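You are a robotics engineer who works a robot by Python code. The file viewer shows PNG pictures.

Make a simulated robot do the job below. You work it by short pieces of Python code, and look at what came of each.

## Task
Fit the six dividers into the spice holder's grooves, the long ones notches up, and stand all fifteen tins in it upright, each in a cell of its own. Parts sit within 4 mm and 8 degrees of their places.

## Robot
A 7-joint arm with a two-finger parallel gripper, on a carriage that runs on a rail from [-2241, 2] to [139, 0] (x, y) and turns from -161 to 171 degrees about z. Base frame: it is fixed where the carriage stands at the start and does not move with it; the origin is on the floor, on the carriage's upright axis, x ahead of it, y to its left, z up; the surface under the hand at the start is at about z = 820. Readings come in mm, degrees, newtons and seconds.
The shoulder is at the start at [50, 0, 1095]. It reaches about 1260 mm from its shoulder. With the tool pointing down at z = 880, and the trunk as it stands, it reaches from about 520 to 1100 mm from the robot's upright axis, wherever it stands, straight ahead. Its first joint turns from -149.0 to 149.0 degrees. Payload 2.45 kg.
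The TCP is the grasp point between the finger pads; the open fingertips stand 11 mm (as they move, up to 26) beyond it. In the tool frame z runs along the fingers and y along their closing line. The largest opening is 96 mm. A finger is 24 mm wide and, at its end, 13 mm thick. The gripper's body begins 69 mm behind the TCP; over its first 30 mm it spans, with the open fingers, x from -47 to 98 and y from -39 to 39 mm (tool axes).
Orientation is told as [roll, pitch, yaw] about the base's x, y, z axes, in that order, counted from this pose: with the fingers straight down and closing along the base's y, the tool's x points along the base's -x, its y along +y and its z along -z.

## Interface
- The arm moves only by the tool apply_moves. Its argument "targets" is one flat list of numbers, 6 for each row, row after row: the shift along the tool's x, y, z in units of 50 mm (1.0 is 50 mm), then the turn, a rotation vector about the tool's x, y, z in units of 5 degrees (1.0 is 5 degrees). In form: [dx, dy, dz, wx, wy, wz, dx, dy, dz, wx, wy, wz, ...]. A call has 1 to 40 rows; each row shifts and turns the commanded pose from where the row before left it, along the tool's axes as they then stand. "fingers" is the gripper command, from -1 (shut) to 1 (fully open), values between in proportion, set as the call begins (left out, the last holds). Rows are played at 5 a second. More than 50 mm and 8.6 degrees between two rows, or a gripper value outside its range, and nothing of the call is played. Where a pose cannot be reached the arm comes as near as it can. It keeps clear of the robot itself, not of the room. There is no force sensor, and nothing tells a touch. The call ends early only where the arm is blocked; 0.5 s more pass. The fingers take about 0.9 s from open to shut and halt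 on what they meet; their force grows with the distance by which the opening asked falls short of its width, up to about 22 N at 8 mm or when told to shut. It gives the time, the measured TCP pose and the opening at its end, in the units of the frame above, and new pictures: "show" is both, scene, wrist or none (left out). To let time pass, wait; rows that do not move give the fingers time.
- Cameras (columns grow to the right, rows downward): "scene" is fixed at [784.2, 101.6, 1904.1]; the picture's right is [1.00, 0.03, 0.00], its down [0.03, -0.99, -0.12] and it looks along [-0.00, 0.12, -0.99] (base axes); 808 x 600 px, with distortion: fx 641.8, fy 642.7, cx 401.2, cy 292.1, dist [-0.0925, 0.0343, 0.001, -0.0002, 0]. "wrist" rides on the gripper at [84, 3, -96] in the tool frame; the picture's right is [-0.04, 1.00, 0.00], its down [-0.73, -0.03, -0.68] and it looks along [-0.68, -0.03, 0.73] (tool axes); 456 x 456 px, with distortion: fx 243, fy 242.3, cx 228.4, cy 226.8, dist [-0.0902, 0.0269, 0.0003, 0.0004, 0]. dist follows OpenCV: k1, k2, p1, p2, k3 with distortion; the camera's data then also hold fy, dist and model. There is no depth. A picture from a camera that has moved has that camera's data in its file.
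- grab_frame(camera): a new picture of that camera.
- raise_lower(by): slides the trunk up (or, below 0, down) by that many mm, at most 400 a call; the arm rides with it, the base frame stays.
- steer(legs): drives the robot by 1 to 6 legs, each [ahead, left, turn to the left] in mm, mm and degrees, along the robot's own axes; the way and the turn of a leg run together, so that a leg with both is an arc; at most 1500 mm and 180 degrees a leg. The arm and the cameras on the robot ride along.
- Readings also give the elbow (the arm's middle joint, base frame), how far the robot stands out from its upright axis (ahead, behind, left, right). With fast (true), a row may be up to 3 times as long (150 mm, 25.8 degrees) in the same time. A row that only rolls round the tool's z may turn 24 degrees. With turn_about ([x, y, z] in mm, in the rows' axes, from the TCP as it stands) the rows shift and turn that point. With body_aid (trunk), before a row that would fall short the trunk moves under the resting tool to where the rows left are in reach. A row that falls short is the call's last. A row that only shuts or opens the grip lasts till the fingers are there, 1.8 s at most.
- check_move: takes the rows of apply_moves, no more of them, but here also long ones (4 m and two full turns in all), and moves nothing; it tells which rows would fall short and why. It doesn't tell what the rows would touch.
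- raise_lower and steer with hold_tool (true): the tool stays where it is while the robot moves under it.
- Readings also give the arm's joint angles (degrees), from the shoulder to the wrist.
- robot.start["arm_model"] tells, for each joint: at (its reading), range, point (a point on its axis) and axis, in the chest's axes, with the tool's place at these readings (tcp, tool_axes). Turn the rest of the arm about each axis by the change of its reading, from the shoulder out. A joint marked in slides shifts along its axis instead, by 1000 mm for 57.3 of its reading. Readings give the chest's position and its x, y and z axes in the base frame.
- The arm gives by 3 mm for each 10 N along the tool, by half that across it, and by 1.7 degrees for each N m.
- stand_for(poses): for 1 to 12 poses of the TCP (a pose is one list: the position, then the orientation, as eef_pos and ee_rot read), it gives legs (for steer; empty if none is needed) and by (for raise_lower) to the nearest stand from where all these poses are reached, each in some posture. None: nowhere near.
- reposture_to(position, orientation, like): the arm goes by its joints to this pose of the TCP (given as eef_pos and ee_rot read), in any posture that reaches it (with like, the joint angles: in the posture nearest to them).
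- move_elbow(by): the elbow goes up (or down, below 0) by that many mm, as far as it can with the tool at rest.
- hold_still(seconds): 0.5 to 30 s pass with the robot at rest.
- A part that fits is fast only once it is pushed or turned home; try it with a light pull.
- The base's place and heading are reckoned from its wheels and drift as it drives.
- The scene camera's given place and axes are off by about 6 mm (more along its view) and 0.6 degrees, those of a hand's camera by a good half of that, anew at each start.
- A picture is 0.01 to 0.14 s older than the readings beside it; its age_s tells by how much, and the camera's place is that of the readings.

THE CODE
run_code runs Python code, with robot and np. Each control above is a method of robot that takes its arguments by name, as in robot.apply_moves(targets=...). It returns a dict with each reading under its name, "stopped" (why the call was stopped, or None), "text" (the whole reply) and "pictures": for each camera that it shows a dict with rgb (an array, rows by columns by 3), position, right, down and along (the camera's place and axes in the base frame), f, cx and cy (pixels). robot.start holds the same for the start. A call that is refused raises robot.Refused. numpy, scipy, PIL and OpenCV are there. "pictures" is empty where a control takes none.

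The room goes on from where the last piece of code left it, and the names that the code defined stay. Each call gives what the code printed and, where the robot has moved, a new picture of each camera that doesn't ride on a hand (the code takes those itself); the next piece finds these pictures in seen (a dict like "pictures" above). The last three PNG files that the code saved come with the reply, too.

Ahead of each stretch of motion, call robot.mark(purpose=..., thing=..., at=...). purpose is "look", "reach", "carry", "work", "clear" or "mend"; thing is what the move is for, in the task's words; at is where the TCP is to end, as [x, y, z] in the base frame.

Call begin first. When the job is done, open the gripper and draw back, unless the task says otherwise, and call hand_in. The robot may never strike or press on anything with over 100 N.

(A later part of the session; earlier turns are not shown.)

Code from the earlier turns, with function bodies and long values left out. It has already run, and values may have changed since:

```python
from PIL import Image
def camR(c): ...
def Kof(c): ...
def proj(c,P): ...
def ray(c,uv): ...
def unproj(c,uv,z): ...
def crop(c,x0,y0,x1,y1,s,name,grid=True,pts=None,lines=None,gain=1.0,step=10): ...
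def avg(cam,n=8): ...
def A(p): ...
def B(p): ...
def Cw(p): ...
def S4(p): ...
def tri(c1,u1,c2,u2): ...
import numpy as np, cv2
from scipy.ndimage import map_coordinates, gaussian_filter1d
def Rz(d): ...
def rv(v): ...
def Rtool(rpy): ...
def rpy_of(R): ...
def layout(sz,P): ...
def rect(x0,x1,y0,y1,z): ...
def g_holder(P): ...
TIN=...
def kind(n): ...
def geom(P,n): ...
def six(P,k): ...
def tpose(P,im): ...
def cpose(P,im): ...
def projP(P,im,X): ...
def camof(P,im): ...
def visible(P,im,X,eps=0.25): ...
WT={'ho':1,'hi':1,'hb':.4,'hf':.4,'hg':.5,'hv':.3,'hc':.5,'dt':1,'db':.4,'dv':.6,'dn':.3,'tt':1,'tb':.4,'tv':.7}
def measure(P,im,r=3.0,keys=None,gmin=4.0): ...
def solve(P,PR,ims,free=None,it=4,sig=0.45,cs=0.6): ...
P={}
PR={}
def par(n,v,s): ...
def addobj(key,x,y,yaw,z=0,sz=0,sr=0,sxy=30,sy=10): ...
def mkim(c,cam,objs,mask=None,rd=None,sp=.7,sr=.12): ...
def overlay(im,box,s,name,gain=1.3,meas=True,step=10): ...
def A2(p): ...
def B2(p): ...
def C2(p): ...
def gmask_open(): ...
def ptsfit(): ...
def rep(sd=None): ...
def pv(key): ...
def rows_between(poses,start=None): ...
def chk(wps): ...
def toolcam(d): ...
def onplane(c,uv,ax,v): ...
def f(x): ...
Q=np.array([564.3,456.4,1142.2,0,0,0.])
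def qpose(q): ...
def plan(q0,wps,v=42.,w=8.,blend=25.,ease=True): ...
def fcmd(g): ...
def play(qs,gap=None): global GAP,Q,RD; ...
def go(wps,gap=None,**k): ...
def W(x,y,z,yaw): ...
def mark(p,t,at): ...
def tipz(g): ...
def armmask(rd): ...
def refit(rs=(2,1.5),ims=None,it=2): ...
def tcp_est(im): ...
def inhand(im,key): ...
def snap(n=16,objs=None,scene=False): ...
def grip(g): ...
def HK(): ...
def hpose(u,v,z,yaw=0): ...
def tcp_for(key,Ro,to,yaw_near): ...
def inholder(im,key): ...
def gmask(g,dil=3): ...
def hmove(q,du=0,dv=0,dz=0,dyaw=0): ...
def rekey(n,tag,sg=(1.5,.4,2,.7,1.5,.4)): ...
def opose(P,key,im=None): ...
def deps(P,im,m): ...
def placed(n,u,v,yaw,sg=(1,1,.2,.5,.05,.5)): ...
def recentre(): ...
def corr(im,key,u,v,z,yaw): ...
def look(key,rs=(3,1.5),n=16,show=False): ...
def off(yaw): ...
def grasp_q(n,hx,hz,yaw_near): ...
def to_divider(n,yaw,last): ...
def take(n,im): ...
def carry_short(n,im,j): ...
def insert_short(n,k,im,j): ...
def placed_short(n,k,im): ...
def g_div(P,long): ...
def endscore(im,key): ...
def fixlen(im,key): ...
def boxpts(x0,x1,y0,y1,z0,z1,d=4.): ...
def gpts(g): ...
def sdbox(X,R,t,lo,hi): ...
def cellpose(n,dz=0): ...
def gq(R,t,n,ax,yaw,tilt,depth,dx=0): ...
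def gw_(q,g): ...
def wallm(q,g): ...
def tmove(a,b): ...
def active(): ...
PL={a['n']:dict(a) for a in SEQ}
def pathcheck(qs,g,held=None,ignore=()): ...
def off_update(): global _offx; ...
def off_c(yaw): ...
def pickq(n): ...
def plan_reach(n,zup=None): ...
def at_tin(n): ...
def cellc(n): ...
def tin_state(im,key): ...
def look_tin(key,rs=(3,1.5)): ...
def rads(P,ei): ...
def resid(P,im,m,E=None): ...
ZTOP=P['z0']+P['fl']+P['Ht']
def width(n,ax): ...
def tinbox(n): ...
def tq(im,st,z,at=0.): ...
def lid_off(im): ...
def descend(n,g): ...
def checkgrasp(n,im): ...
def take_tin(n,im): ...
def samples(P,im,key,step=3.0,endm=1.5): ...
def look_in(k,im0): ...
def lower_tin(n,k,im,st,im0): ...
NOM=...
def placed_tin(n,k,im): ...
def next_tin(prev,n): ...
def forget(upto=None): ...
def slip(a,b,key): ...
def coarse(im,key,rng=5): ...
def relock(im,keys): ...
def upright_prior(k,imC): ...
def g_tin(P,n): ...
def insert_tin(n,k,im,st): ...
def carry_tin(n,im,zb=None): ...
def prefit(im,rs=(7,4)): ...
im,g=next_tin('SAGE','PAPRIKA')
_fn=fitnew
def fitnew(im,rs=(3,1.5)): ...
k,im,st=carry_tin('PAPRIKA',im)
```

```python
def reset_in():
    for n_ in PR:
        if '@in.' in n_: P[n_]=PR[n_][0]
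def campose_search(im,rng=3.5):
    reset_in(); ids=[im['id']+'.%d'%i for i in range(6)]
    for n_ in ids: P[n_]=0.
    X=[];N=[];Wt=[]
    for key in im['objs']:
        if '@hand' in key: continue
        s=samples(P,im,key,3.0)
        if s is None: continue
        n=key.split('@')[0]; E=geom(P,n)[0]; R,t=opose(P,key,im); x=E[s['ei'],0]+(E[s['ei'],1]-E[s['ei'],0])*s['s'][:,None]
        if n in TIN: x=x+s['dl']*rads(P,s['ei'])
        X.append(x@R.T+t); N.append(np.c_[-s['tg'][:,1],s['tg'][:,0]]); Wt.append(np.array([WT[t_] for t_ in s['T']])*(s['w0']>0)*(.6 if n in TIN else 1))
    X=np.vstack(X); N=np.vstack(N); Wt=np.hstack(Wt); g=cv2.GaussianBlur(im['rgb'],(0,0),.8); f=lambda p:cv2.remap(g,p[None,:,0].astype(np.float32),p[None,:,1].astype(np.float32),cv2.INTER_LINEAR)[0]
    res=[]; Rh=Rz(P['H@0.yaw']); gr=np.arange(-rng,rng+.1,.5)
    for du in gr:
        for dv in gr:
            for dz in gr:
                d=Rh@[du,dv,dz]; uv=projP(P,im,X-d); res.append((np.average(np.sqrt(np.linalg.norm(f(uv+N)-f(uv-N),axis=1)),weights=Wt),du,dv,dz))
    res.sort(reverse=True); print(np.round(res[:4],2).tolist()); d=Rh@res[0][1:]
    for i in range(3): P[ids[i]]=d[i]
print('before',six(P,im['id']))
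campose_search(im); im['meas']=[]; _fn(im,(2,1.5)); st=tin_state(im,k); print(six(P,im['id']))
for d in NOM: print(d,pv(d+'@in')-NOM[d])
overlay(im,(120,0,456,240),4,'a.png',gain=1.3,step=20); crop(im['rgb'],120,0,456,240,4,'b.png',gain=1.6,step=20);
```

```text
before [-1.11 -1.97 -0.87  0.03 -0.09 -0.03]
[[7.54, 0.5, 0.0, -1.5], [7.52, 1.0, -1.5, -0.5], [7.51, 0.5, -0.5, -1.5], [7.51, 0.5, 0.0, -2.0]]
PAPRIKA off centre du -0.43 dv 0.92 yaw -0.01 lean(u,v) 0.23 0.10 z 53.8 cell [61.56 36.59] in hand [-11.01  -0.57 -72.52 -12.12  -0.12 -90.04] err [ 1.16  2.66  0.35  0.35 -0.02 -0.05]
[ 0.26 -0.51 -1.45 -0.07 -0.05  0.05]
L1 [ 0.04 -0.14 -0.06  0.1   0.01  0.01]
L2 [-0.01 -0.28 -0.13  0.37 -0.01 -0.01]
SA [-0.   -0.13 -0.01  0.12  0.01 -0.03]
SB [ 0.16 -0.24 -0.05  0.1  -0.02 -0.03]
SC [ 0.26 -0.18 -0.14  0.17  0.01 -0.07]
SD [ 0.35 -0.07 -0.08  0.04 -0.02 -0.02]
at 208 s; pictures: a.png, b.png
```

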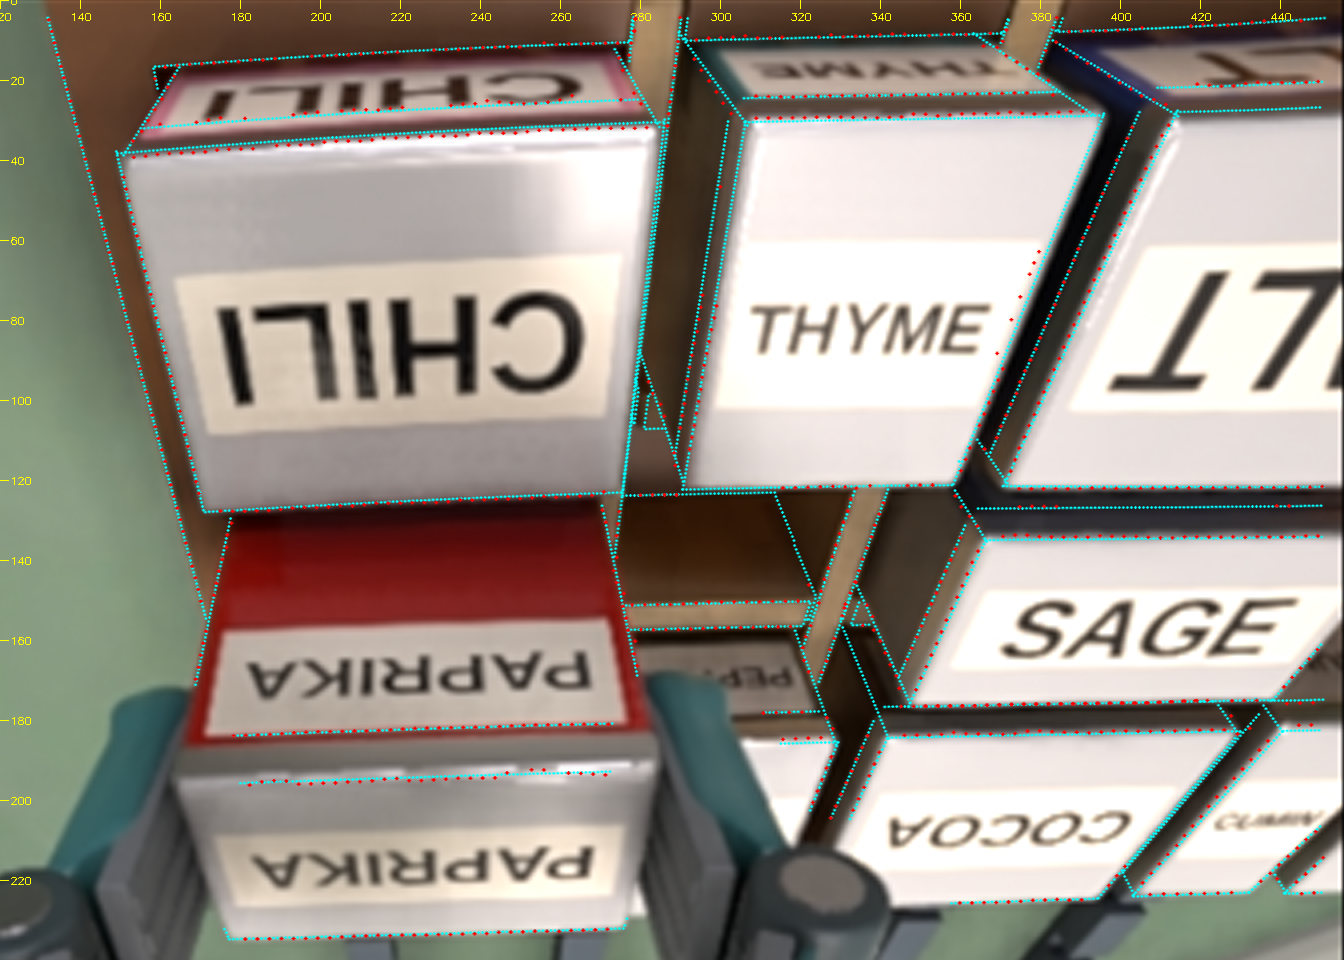

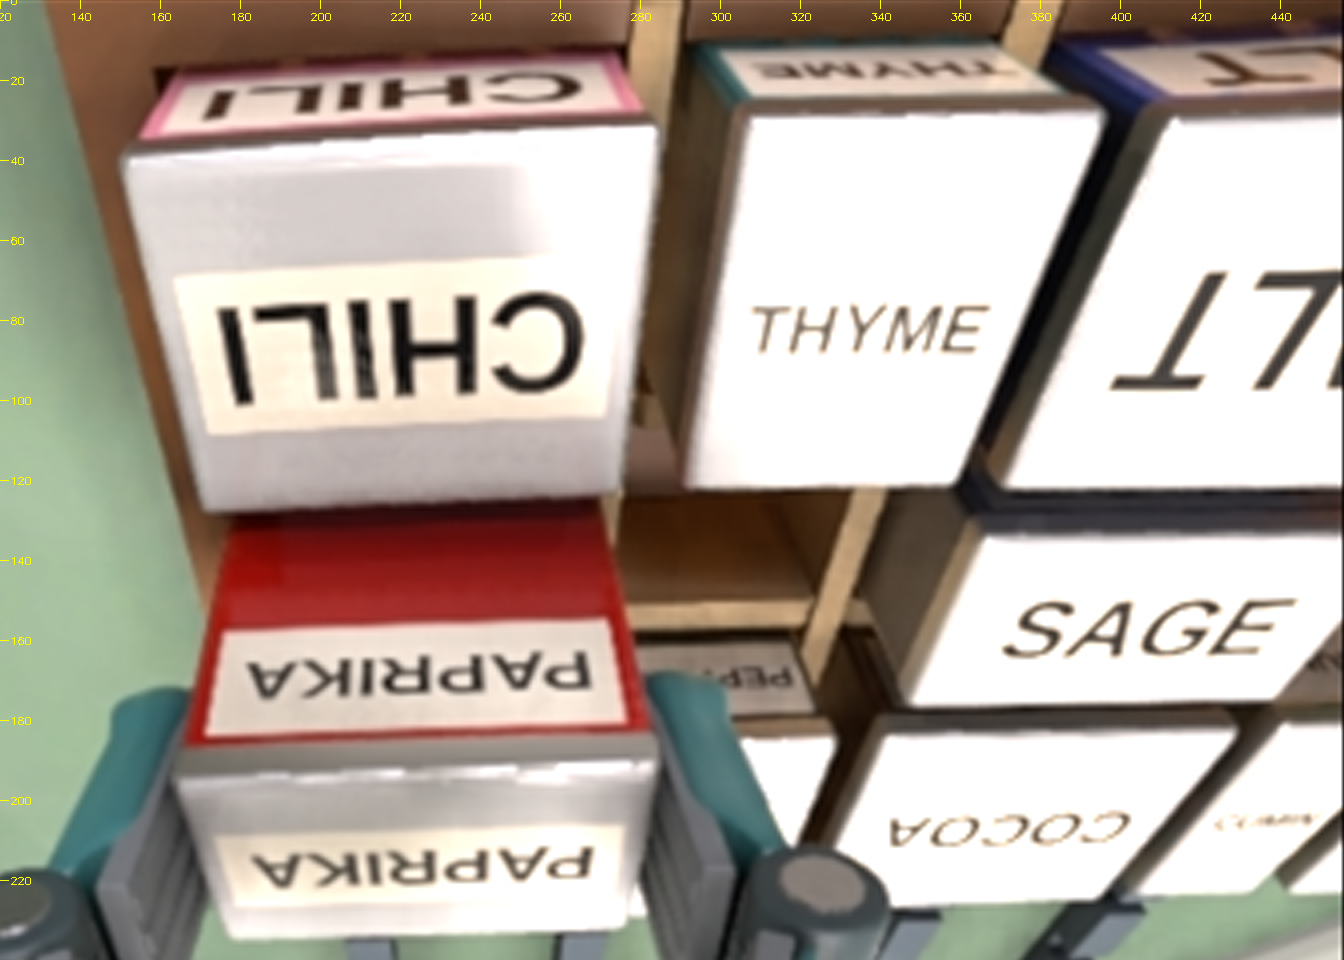

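```python
def fitnew(im,rs=(3,1.5)):
    if not im['meas'] and np.linalg.norm(im['pt'][:2]-pv('H@0')[:2])<150: campose_search(im,3); rs=(2,1.5)
    return _fn(im,rs)
k,im,st=insert_tin('PAPRIKA',k,im,st)
```

```text
t=209.3 rows=3 Q [835.11 177.7  934.35   0.   -12.    45.04] err [ 1.59  1.9   0.15  0.3   0.   -0.04] gap 60.0 
[[7.33, 0.5, 0.0, 0.5], [7.31, 0.5, 0.0, 0.0], [7.28, 0.5, -0.5, 0.5], [7.27, 1.0, 0.0, 0.5]]
slip px [[-0.0, -0.01, 0.97], [0.0, -0.04, 0.99]]
PAPRIKA off centre du 0.19 dv -0.18 yaw 0.02 lean(u,v) 0.21 0.04 z 41.8 cell [61.53 36.54] in hand [-11.01  -0.57 -72.52 -12.12  -0.12 -90.04] err [ 1.07  2.33 -1.16  0.32 -0.08 -0.02]
t=210.4 rows=4 Q [835.05 178.   899.84   0.   -12.    45.02] err [ 0.35  0.9  -0.54  0.3  -0.2   0.08] gap 60.0 
[[6.67, 0.0, -1.0, -1.0], [6.59, 0.0, -1.5, -0.5], [6.58, 0.5, -1.0, -1.0], [6.57, 0.5, -1.5, -0.5]]
slip px [[0.03, -0.03, 0.99], [0.0, 2.07, 0.41]]
PAPRIKA off centre du 0.23 dv -0.48 yaw 0.11 lean(u,v) 0.20 -0.05 z 8.1 cell [61.58 36.62] in hand [-11.01  -0.57 -72.52 -12.12  -0.12 -90.04] err [ 0.89  1.76 -0.37  0.31 -0.16  0.09]
at 210 s; pictures: scene, a.png
```

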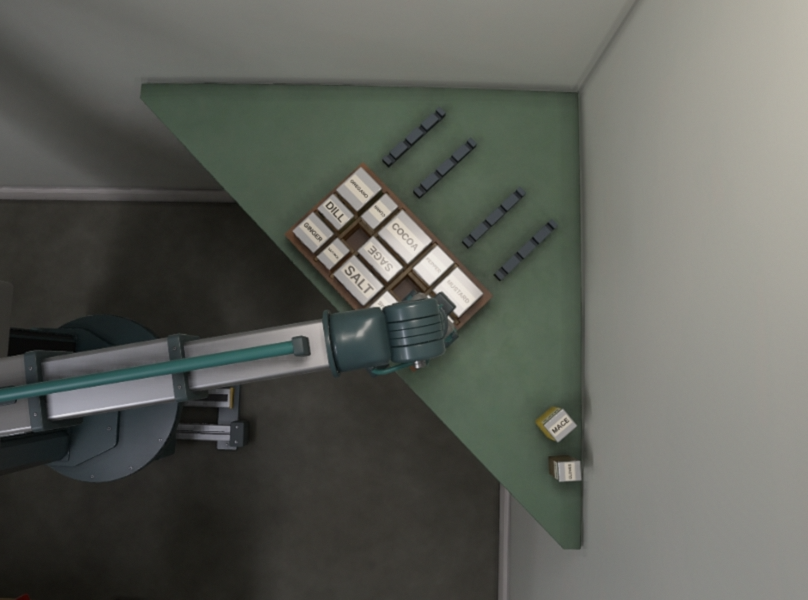

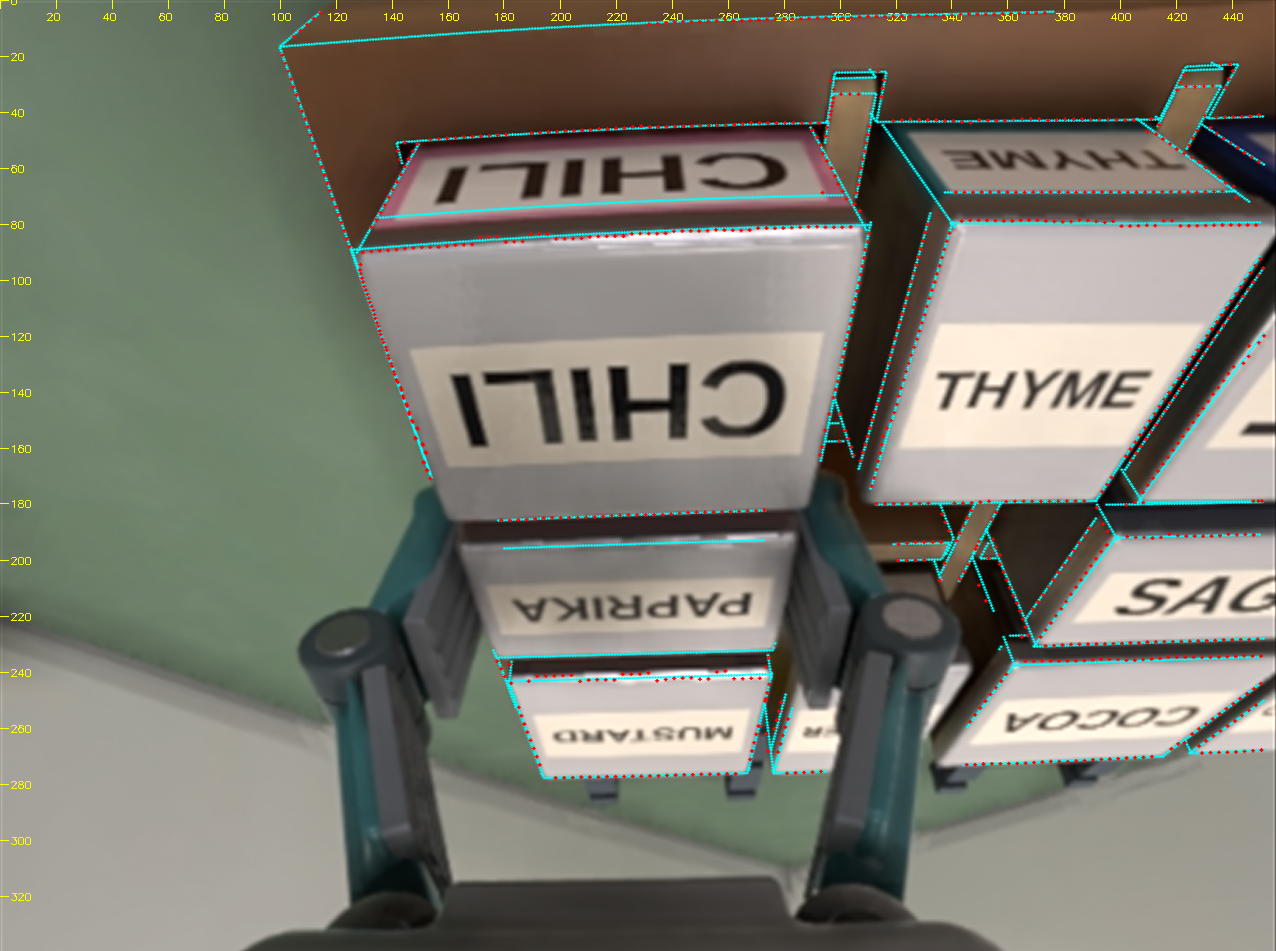

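```python
PL['MACE'].update(ax='a',yaw=-49,py=45,tilt=8,dx=-2,dep=12)
q=pickq('MACE'); print(q,wallm(q+off_c(q[5]),56))
placed_tin('PAPRIKA',k,im)
im,g=next_tin('PAPRIKA','MACE')
```

```text
[1037.25   17.96  903.42    0.     -8.    -50.49] 7.6752808456858475
two calls 71 {'wall': 2.2, 'THYME': 9.4, 'PEPPER': 14.7, 'CHILI': 10.7, 'PAPRIKA': 5.1, 'MACE': 13.6}
{'wall': 99.0, 'THYME': 8.8, 'PEPPER': 14.7, 'CHILI': 10.2, 'PAPRIKA': 5.1, 'holder': 14.7}
t=212.2 rows=4 Q [835.05 178.   936.51   0.   -12.    45.02] err [-0.15  1.   -1.01  0.3  -0.2   0.08] gap 71.2 
{'wall': 13.7, 'PAPRIKA': 14.3, 'MACE': 10.9}
t=215.5 rows=14 Q [1031.04   18.03  923.68    0.     -8.    -50.49] err [0.56 3.47 0.72 0.1  0.   0.09] gap 55.3 
MACE in hand [  -6.95    2.77 -106.13    8.18    0.24   90.53] err [ 0.63  2.27  0.46  0.32 -0.18 -0.05]
stands out 1072.0 323.0 model 1077.1 130.4 wall margin at grip 9.103964320227988
at 216 s; pictures: scene, c.png
```

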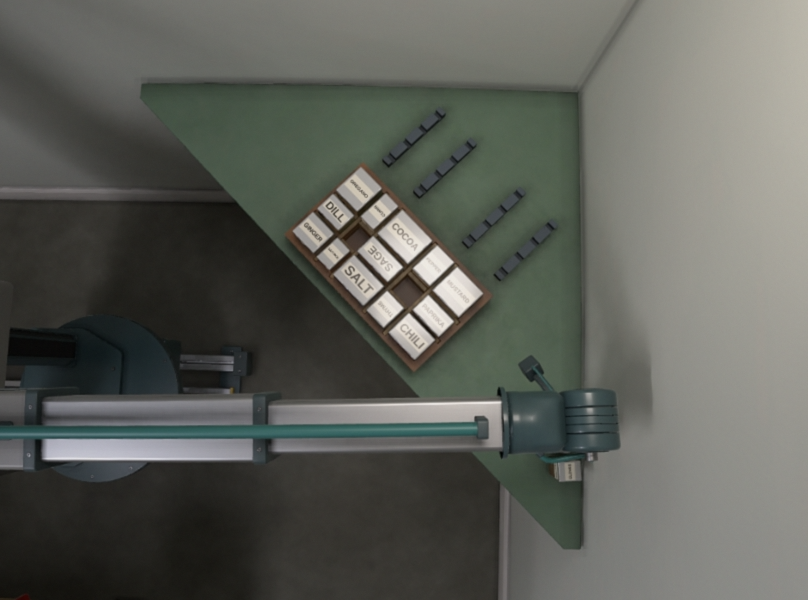

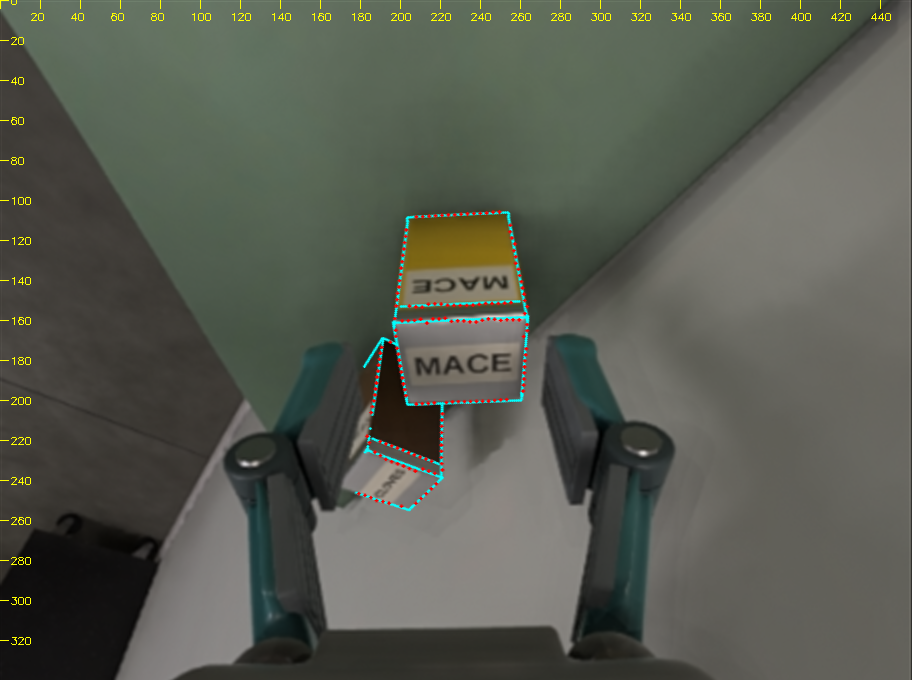

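```python
g[2]-=0.4
im=descend('MACE',g); checkgrasp('MACE',im); print(RD['stands out'], 'depth',P['z0']+P['Ht']-gw_(tcp_est(im),40)[:,2].min())
k,im,st=carry_tin('MACE',im)
```

```text
t=216.6 rows=3 Q [1036.33   16.85  903.02    0.     -8.    -50.  ] err [ 0.67  2.75  0.78  0.1  -0.1   0.1 ] gap 55.3 
MACE in hand [ -8.43  -1.12 -85.44   8.13   0.26  90.55] err [ 1.83  2.52  0.88  0.34 -0.13  0.09]
[1078.0, 2451.0, 323.0, 218.0] depth 11.731755463381205
t=217.8 rows=1 Q [1036.33   16.85  903.02    0.     -8.    -50.  ] err [ 0.57  2.75  0.68  0.1  -0.1   0.1 ] gap 39.8 
upright pitch 8.12
before [ -8.43  -1.12 -85.44   8.13   0.26  90.55] held [ -8.3   -0.95 -85.39   8.13   0.21  90.02]
{'wall': 9.5, 'holder': 5.4, 'PAPRIKA': 7.4, 'MUSTARD': 10.9, 'CHILI': 10.7, 'PEPPER': 7.9, 'THYME': 7.6, 'SAGE': 7.9, 'COCOA': 11.1, 'SALT': 11.1}
t=222.0 rows=18 Q [794.84 220.03 957.18   0.    -8.    44.99] err [ 0.26  2.27 -2.78  0.1  -0.3  -0.09] gap 39.8 
slip since grip [[0.01, -0.02, 0.99], [0.0, -0.02, 0.99]]
[[6.87, 0.5, -1.0, 0.5], [6.87, 1.0, -1.0, 1.0], [6.86, 0.5, -0.5, 0.0], [6.84, 0.5, -1.0, 1.0]]
MACE off centre du -0.44 dv -0.28 yaw -0.11 lean(u,v) -0.03 -0.25 z 51.3 cell [41.99 35.99] in hand [ -8.35  -0.99 -85.53   8.13   0.27  90.03] err [-0.39  1.55 -1.91  0.25 -0.38 -0.12]
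at 222 s; pictures: scene, c.png, a.png, b.png
```

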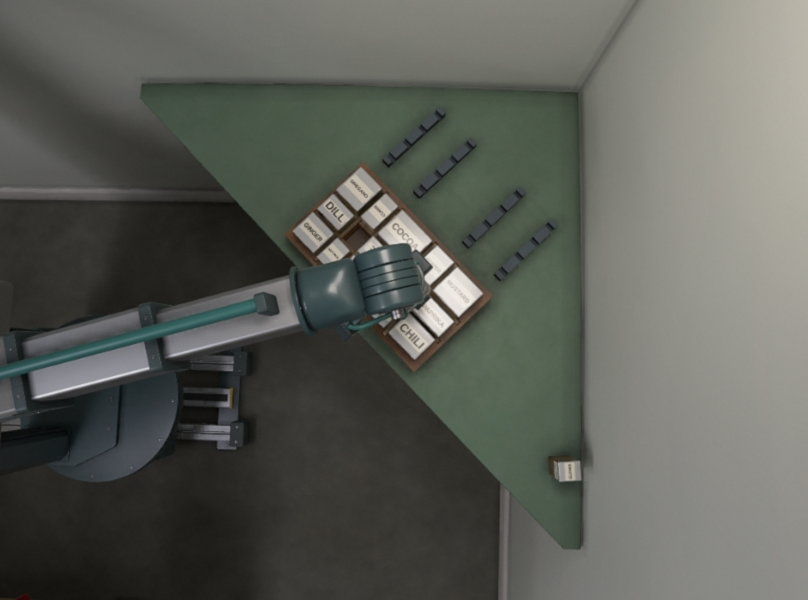

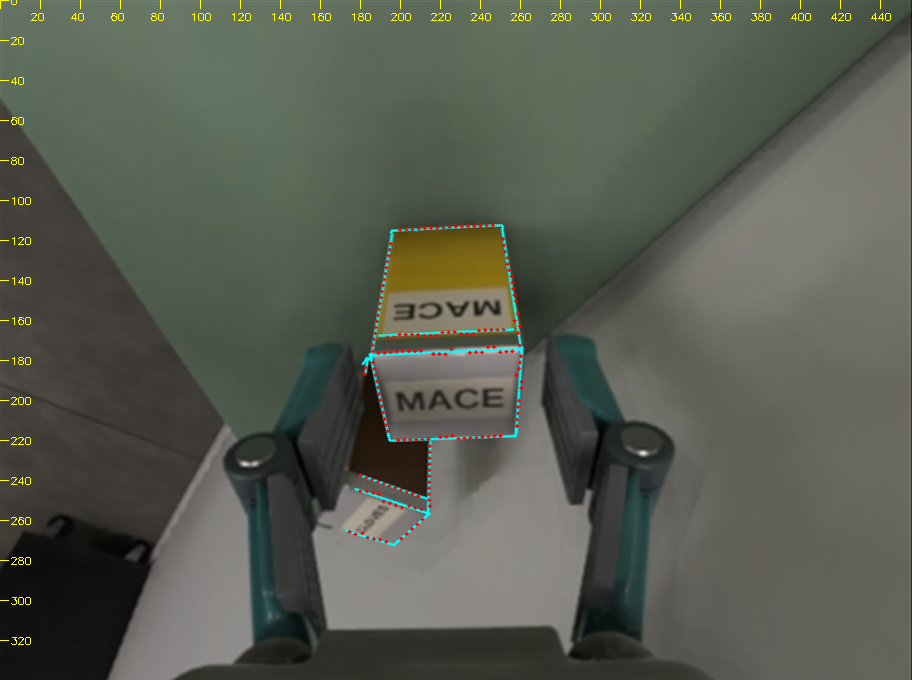

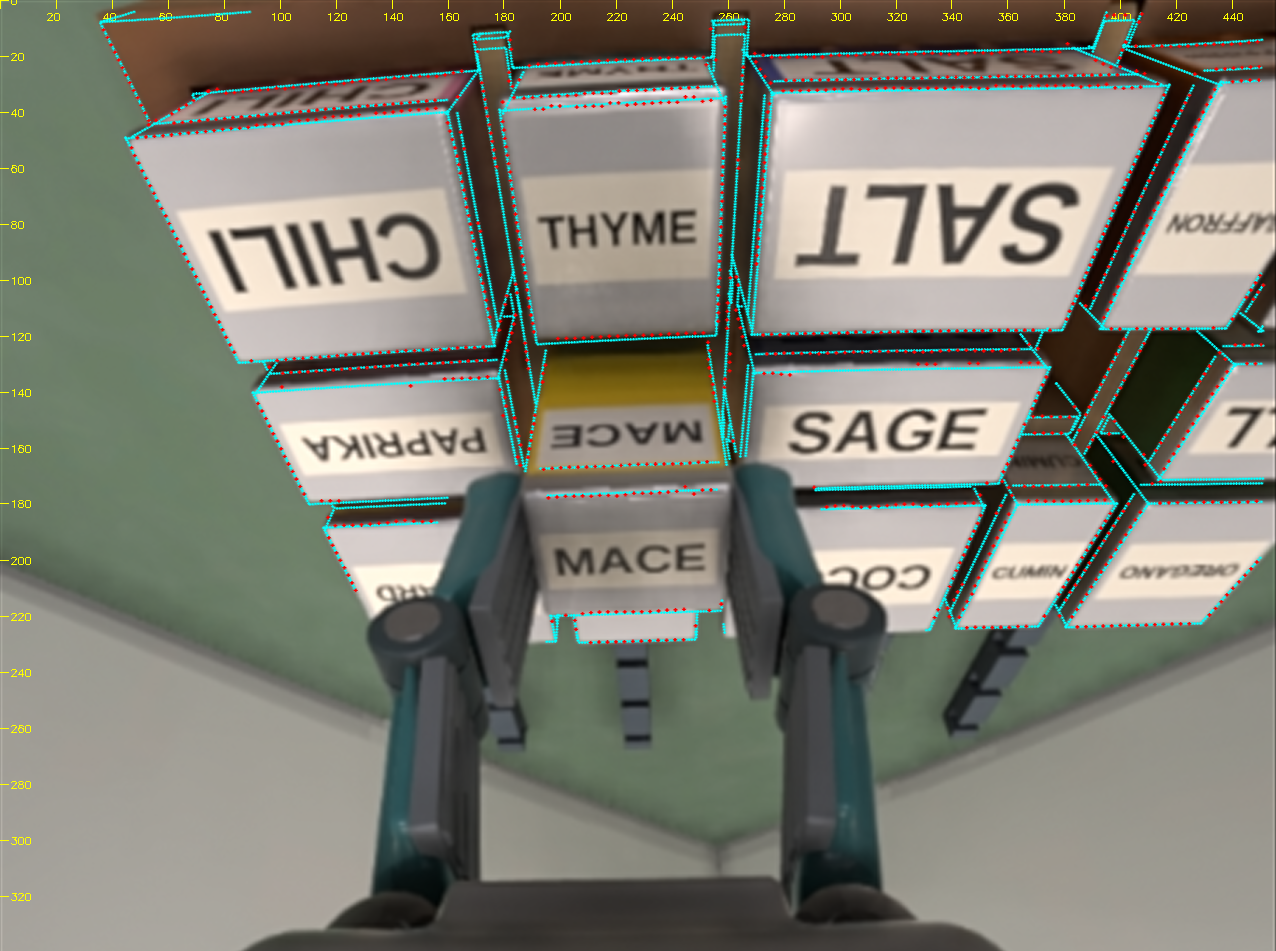

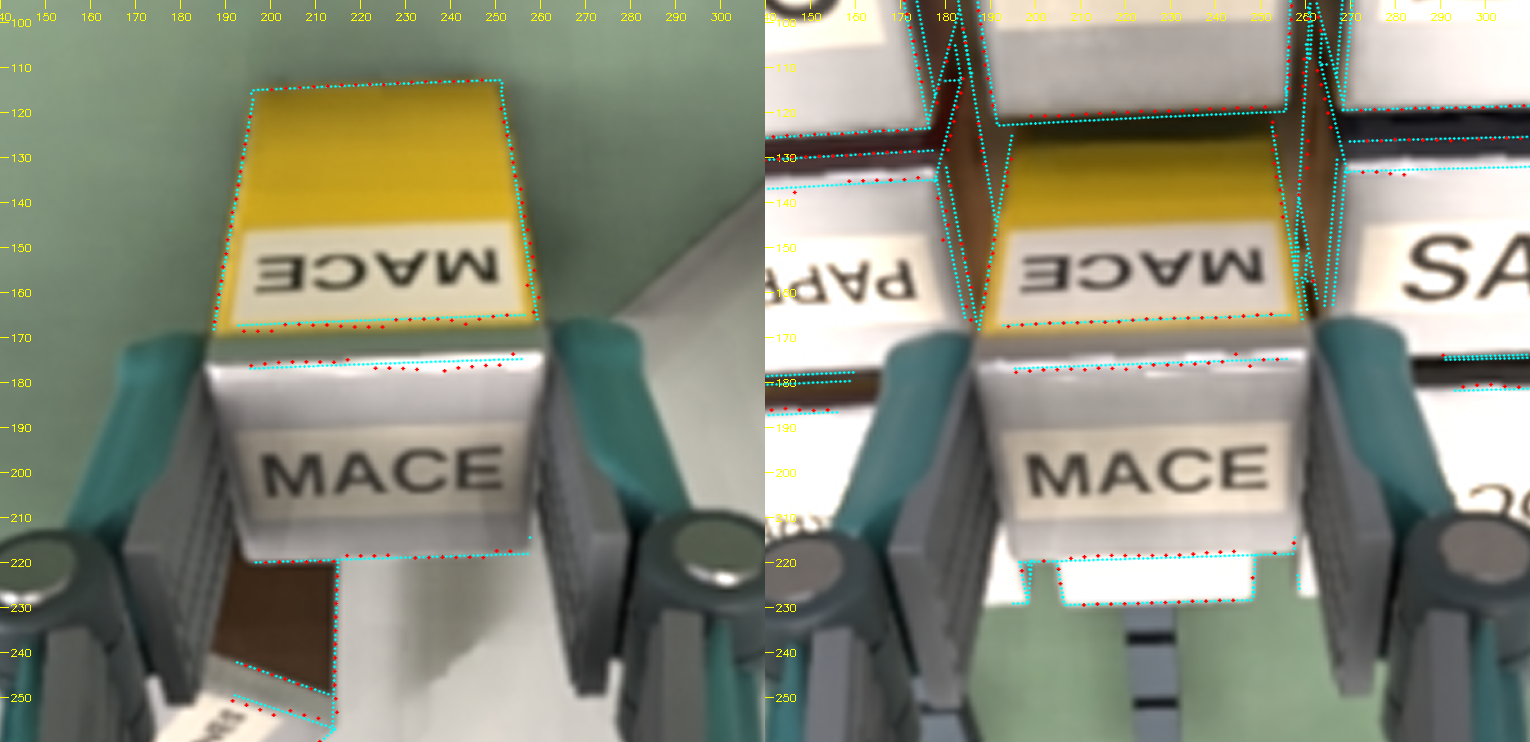

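```python
a=crop(im['rgb'],150,0,290,50,9,None,gain=2); b=overlay(im,(150,0,290,50),9,None,gain=2)
c=crop(im['rgb'],20,0,160,50,9,None,gain=2); d=overlay(im,(20,0,160,50),9,None,gain=2)
Image.fromarray(np.vstack([a,b,c,d])).save('a.png'); print(six(P,im['id']),np.array(RD['eef_pos'])-Q[:3],im['pt']-Q[:3])
for d in NOM: print(d,pv(d+'@in')-NOM[d])
```

```text
[-0.73 -1.29  0.16  0.01 -0.04  0.07] [ 0.26  2.27 -2.78] [ 0.34  2.84 -2.08]
L1 [ 0.06 -0.1  -0.05  0.07  0.01  0.  ]
L2 [ 0.06 -0.69 -0.41  0.76 -0.04  0.08]
SA [ 0.   -0.09  0.01  0.14  0.   -0.02]
SB [ 0.14 -0.6  -0.09  0.09 -0.05 -0.01]
SC [ 0.19 -0.2  -0.12  0.14  0.03 -0.11]
SD [ 0.3   0.01 -0.09  0.06 -0.02 -0.01]
at 222 s; pictures: a.png
```

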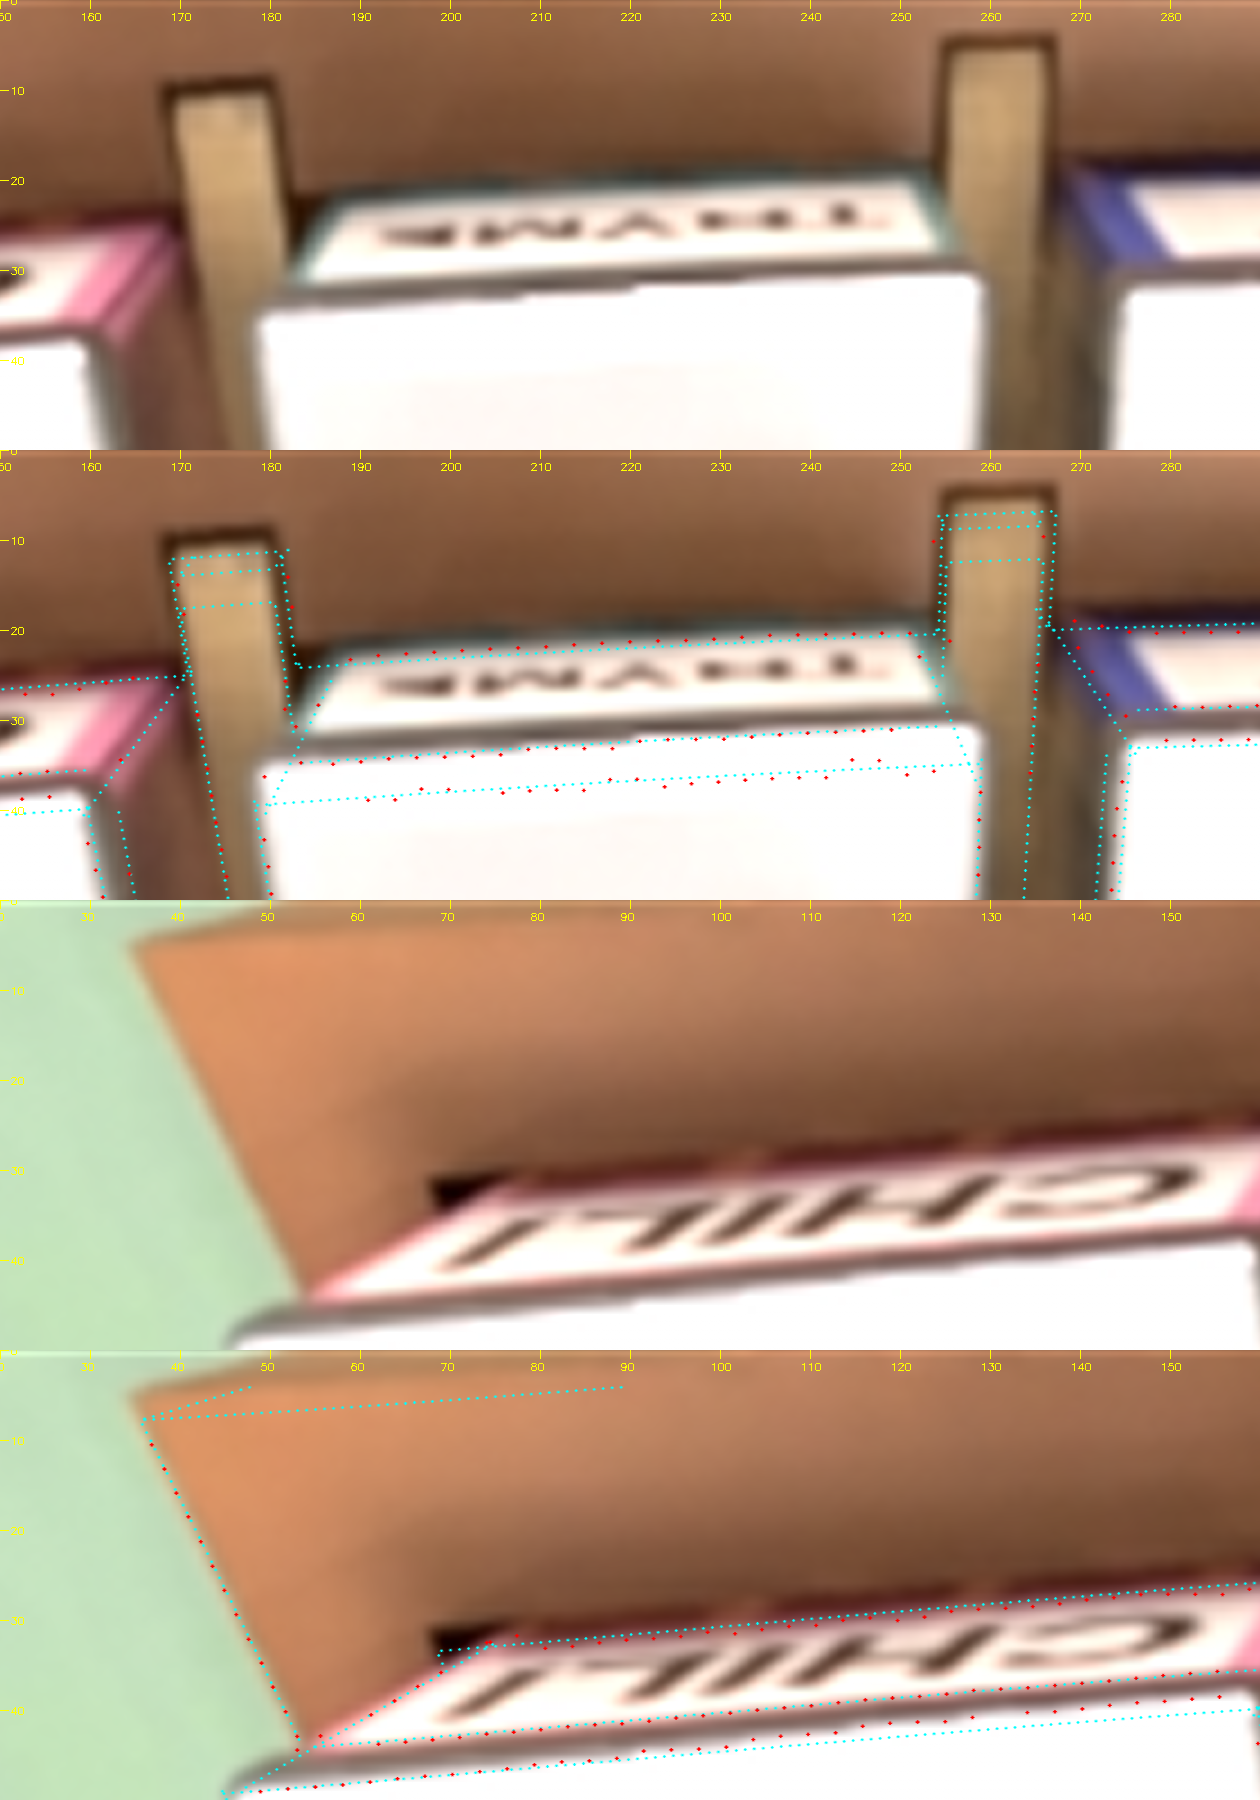

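```python
def inward(P,im,key,ei,X):
    E=geom(P,'H')[0]; R,t=opose(P,key,im); D=np.abs(E[ei,1]-E[ei,0]); m=E[ei].mean(1); d=np.zeros((len(ei),3))
    al=D[:,0]>D[:,1]; d[al,1]=-np.sign(m[al,1]); d[~al,0]=-np.sign(m[~al,0]); return projP(P,im,X+d@R.T*.5)-projP(P,im,X)
def campose_search(im,rng=3.):
    reset_in(); ids=[im['id']+'.%d'%i for i in range(6)]
    for n_ in ids: P[n_]=0.
    X=[];N=[];Wt=[];SG=[]
    for key in im['objs']:
        if '@hand' in key: continue
        s=samples(P,im,key,3.0)
        if s is None: continue
        n=key.split('@')[0]; E=geom(P,n)[0]; R,t=opose(P,key,im); x=E[s['ei'],0]+(E[s['ei'],1]-E[s['ei'],0])*s['s'][:,None]
        if n in TIN: x=x+s['dl']*rads(P,s['ei'])
        x=x@R.T+t; nm=np.c_[-s['tg'][:,1],s['tg'][:,0]]; sg=np.zeros(len(x)); w=np.array([WT[t_] for t_ in s['T']])*(s['w0']>.2)*(.6 if n in TIN else 1)
        if n=='H':
            hi=s['T']=='hi'; sg[hi]=np.sign((inward(P,im,key,s['ei'],x)*nm).sum(1))[hi]; w[hi]*=2
        X.append(x); N.append(nm); Wt.append(w); SG.append(sg)
    X=np.vstack(X); N=np.vstack(N); Wt=np.hstack(Wt); SG=np.hstack(SG); g=cv2.GaussianBlur(im['rgb'],(0,0),.7); f=lambda p:cv2.remap(g,p[None,:,0].astype(np.float32),p[None,:,1].astype(np.float32),cv2.INTER_LINEAR)[0]
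    res=[]; Rh=Rz(P['H@0.yaw']); gr=np.arange(-rng,rng+.1,.5)
    for du in gr:
        for dv in gr:
            for dz in gr:
                d=Rh@[du,dv,dz]; uv=projP(P,im,X-d); D=f(uv+N)-f(uv-N); sc=np.sqrt(np.linalg.norm(D,axis=1)); sc[SG*D.sum(1)>0]=0
                res.append((np.average(sc,weights=Wt),du,dv,dz))
    res.sort(reverse=True); print(np.round(res[:3],2).tolist()); d=Rh@res[0][1:]
    for i in range(3): P[ids[i]]=d[i]
_ms=measure
def measure(P,im,r=3.0,keys=None,gmin=4.0):
    _ms(P,im,r,keys,gmin)
    for m in im['meas']:
        if m['key']=='H@0' and im['cam']=='wrist':
            E=geom(P,'H')[0]; R,t=opose(P,m['key'],im); X=(E[m['ei'],0]+(E[m['ei'],1]-E[m['ei'],0])*m['s'][:,None])@R.T+t
            sg=np.sign((inward(P,im,m['key'],m['ei'],X)*m['n']).sum(1)); g=im['rgb'].mean(2); f=lambda p:map_coordinates(g,[p[:,1],p[:,0]],order=1)
            m['w']=m['w']*~((m['T']=='hi')&(sg*(f(m['q']+m['n'])-f(m['q']-m['n']))>0))
im['meas']=[]; fitnew(im); st=tin_state(im,k); print(six(P,im['id']))
for d in NOM: print(d,pv(d+'@in')-NOM[d])
Image.fromarray(np.vstack([overlay(im,(150,0,290,50),9,None,gain=2),overlay(im,(20,0,160,50),9,None,gain=2)])).save('b.png'); overlay(im,(0,0,456,260),2.8,'a.png',gain=1.1,step=20);
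```

```text
[[5.71, 0.5, 0.5, -0.5], [5.69, 0.5, 0.0, 0.0], [5.68, 0.5, 0.0, -0.5]]
MACE off centre du -0.41 dv 0.87 yaw -0.10 lean(u,v) -0.06 -0.17 z 50.9 cell [41.92 36.53] in hand [ -8.35  -0.98 -85.53   8.13   0.25  90.03] err [ 0.7   2.65 -2.36  0.2  -0.3  -0.11]
[ 0.36 -0.18 -0.28 -0.08 -0.01  0.08]
L1 [ 0.06 -0.1  -0.05  0.07  0.01  0.  ]
L2 [ 0.06 -0.3  -0.22  0.41 -0.01  0.02]
SA [ 0.22 -0.09 -0.12  0.34  0.   -0.02]
SB [ 0.29 -0.09 -0.1   0.2  -0.02  0.01]
SC [ 0.22 -0.62 -0.16  0.17  0.   -0.11]
SD [ 0.28  0.   -0.09  0.04 -0.02 -0.02]
at 222 s; pictures: b.png, a.png
```

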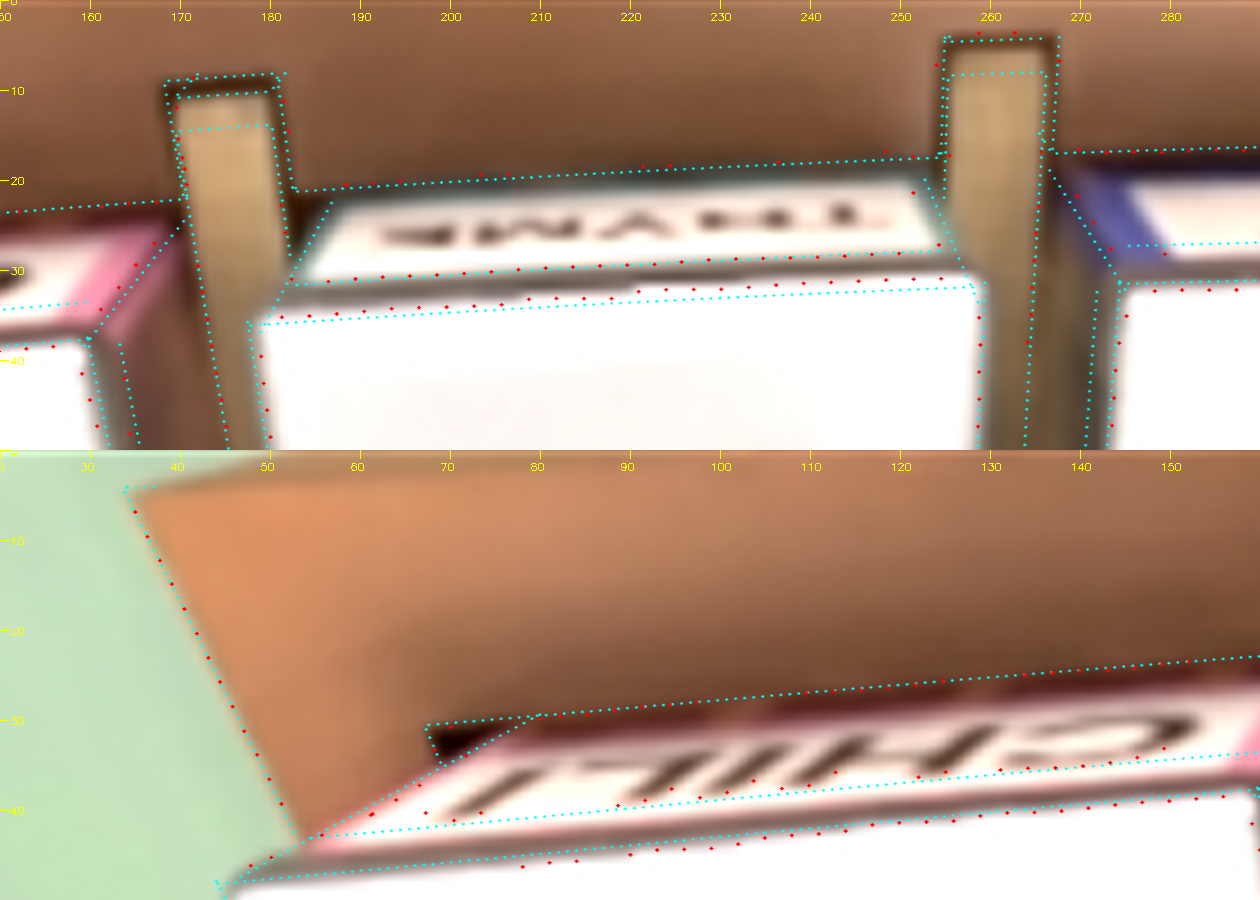

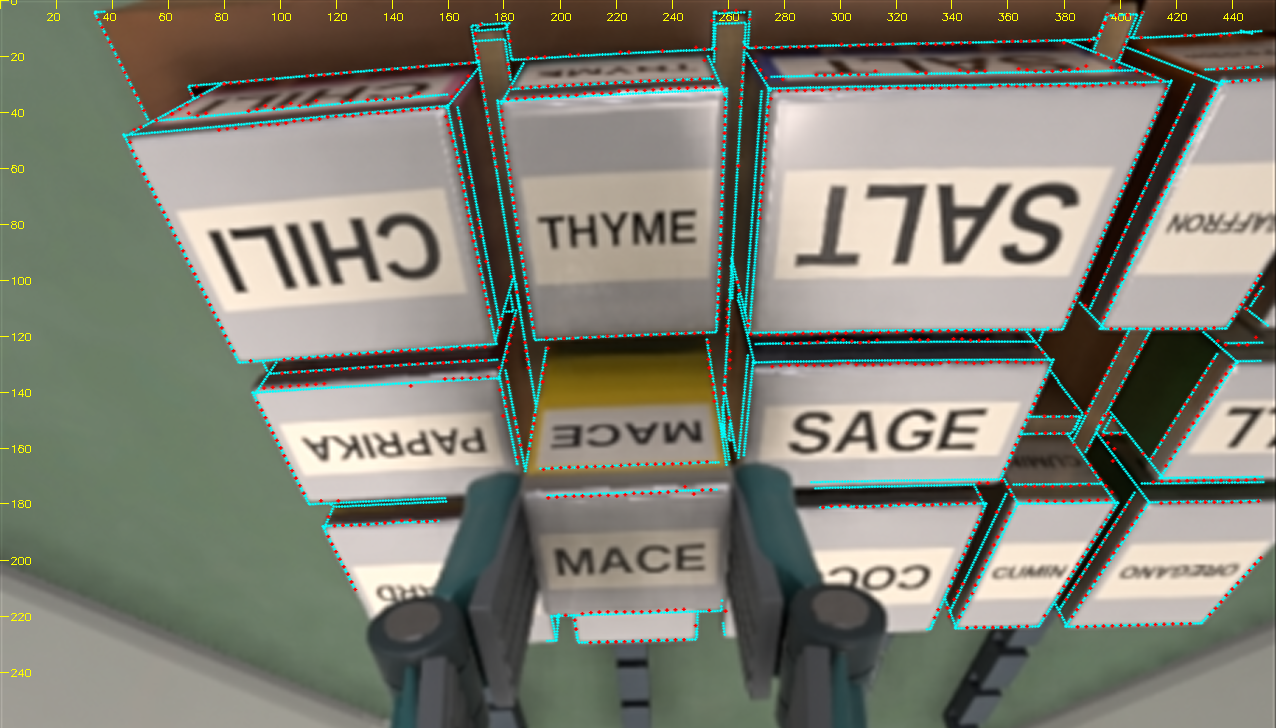

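```python
k,im,st=insert_tin('MACE',k,im,st)
print('tips over neighbours',gw_(tcp_est(im),40)[:,2].min()-ZTOP)
```

```text
t=222.9 rows=3 Q [794.52 219.12 949.67   0.    -8.    45.09] err [ 0.38  0.38 -0.47  0.1  -0.2   0.21] gap 39.8 
[[5.8, -0.5, 0.0, 0.0], [5.79, -0.5, 0.0, -0.5], [5.78, -0.5, -0.5, 0.5]]
slip px [[0.0, -0.0, 1.0], [0.0, 0.01, 1.0]]
MACE off centre du 0.91 dv -0.01 yaw 0.43 lean(u,v) -0.08 -0.18 z 44.5 cell [41.93 36.47] in hand [ -8.35  -0.97 -85.53   8.13   0.25  90.03] err [ 1.32  1.95 -1.2   0.17 -0.31  0.33]
stop at 21.54247765660191
t=223.8 rows=3 Q [793.93 219.79 926.7    0.    -8.    44.65] err [ 0.47  0.41  0.6  -0.1  -0.5   0.35] gap 39.8 
[[5.76, 0.5, -0.5, 0.0], [5.76, 0.5, -0.5, -0.5], [5.74, 0.0, -0.5, -0.5]]
slip px [[0.0, -0.0, 1.0], [0.0, -0.04, 0.66]]
MACE off centre du 0.41 dv -0.48 yaw -0.09 lean(u,v) -0.24 -0.28 z 23.5 cell [41.94 36.51] in hand [ -8.35  -0.97 -85.53   8.13   0.25  90.03] err [ 0.89  1.44  0.77  0.01 -0.41  0.26]
tips over neighbours 3.6594666816544077
at 224 s; pictures: scene, a.png
```

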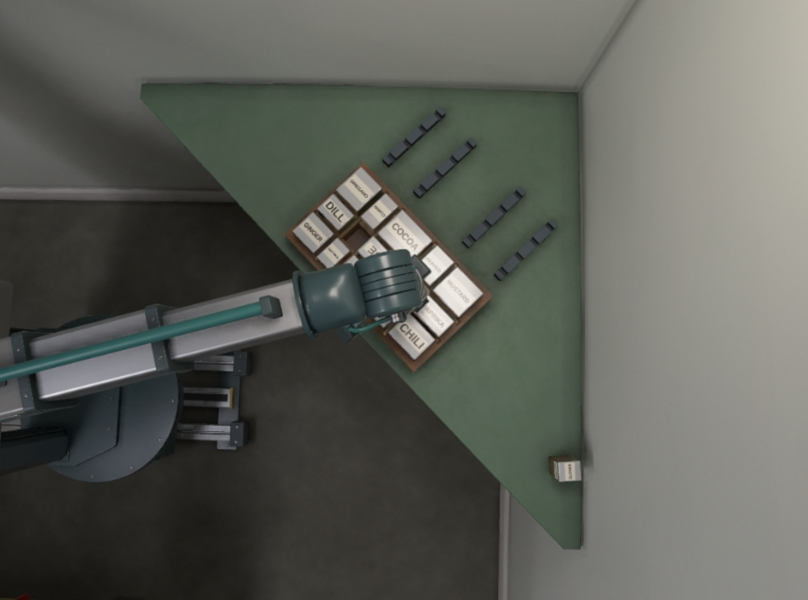

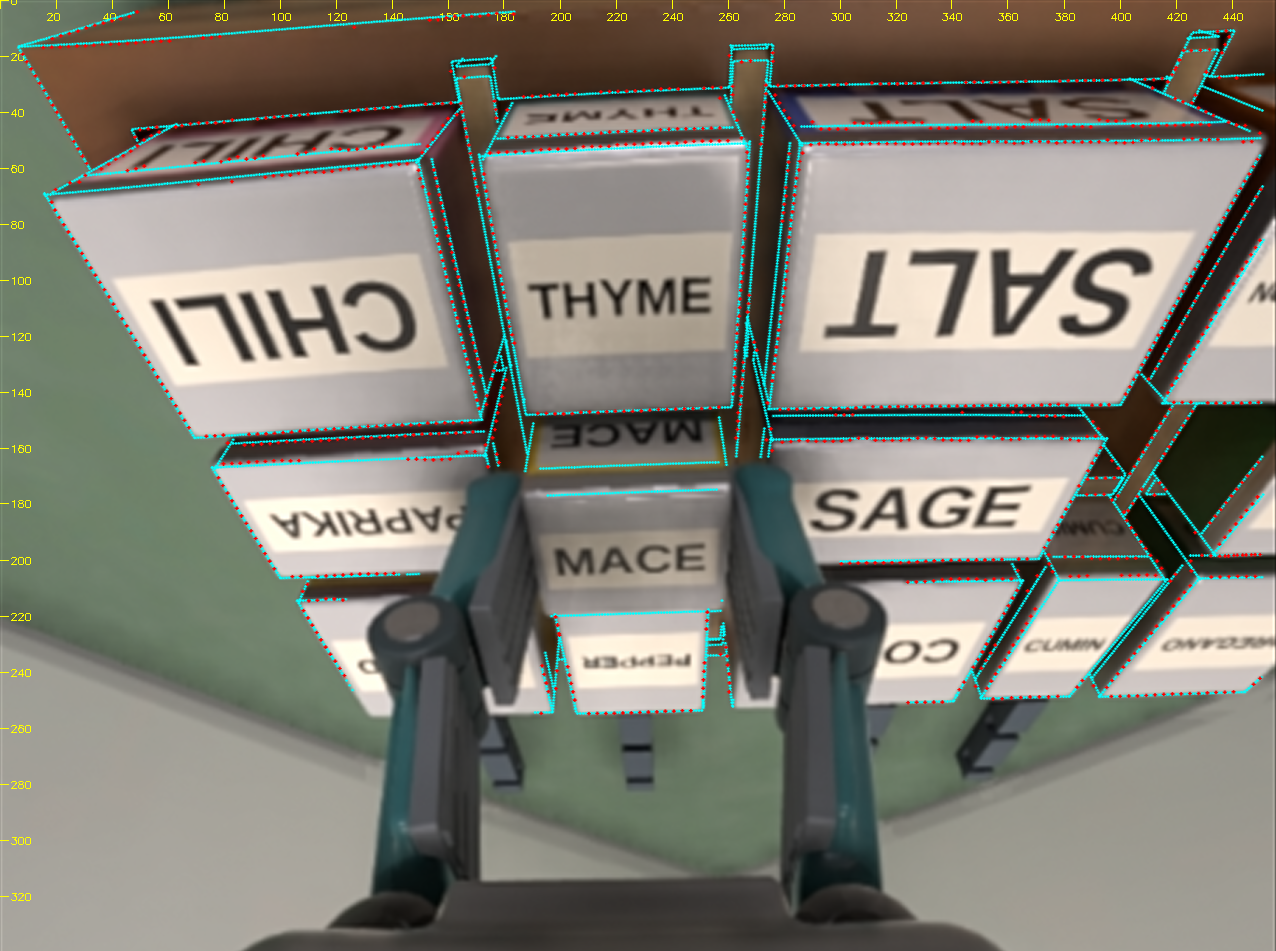

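```python
mark('clear','mace tin',Q+[0,0,15,0,0,0]); grip(48)
placed_tin('MACE',k,im); PR['MACE@in.z']=(0,4)
im=snap(12); fitnew(im); print(pv('MACE@in')-np.r_[cellc('MACE')[0],0,0,0,0],tcp_est(im)-Q)
overlay(im,(0,0,456,300),2.8,'a.png',gain=1.1,step=20);
```

```text
t=224.6 rows=1 Q [793.93 219.79 926.7    0.    -8.    44.65] err [1.87 0.31 0.4  0.1  0.   0.25] gap 47.9 
[[5.85, 0.0, 0.0, -1.0], [5.8, 0.0, -0.5, -0.5], [5.77, 0.0, -0.5, -1.0]]
[  0.33   0.32  -1.02   0.21  -0.11 179.93] [ 0.8   1.39 -0.26  0.15  0.01  0.22]
at 225 s; pictures: scene, a.png
```

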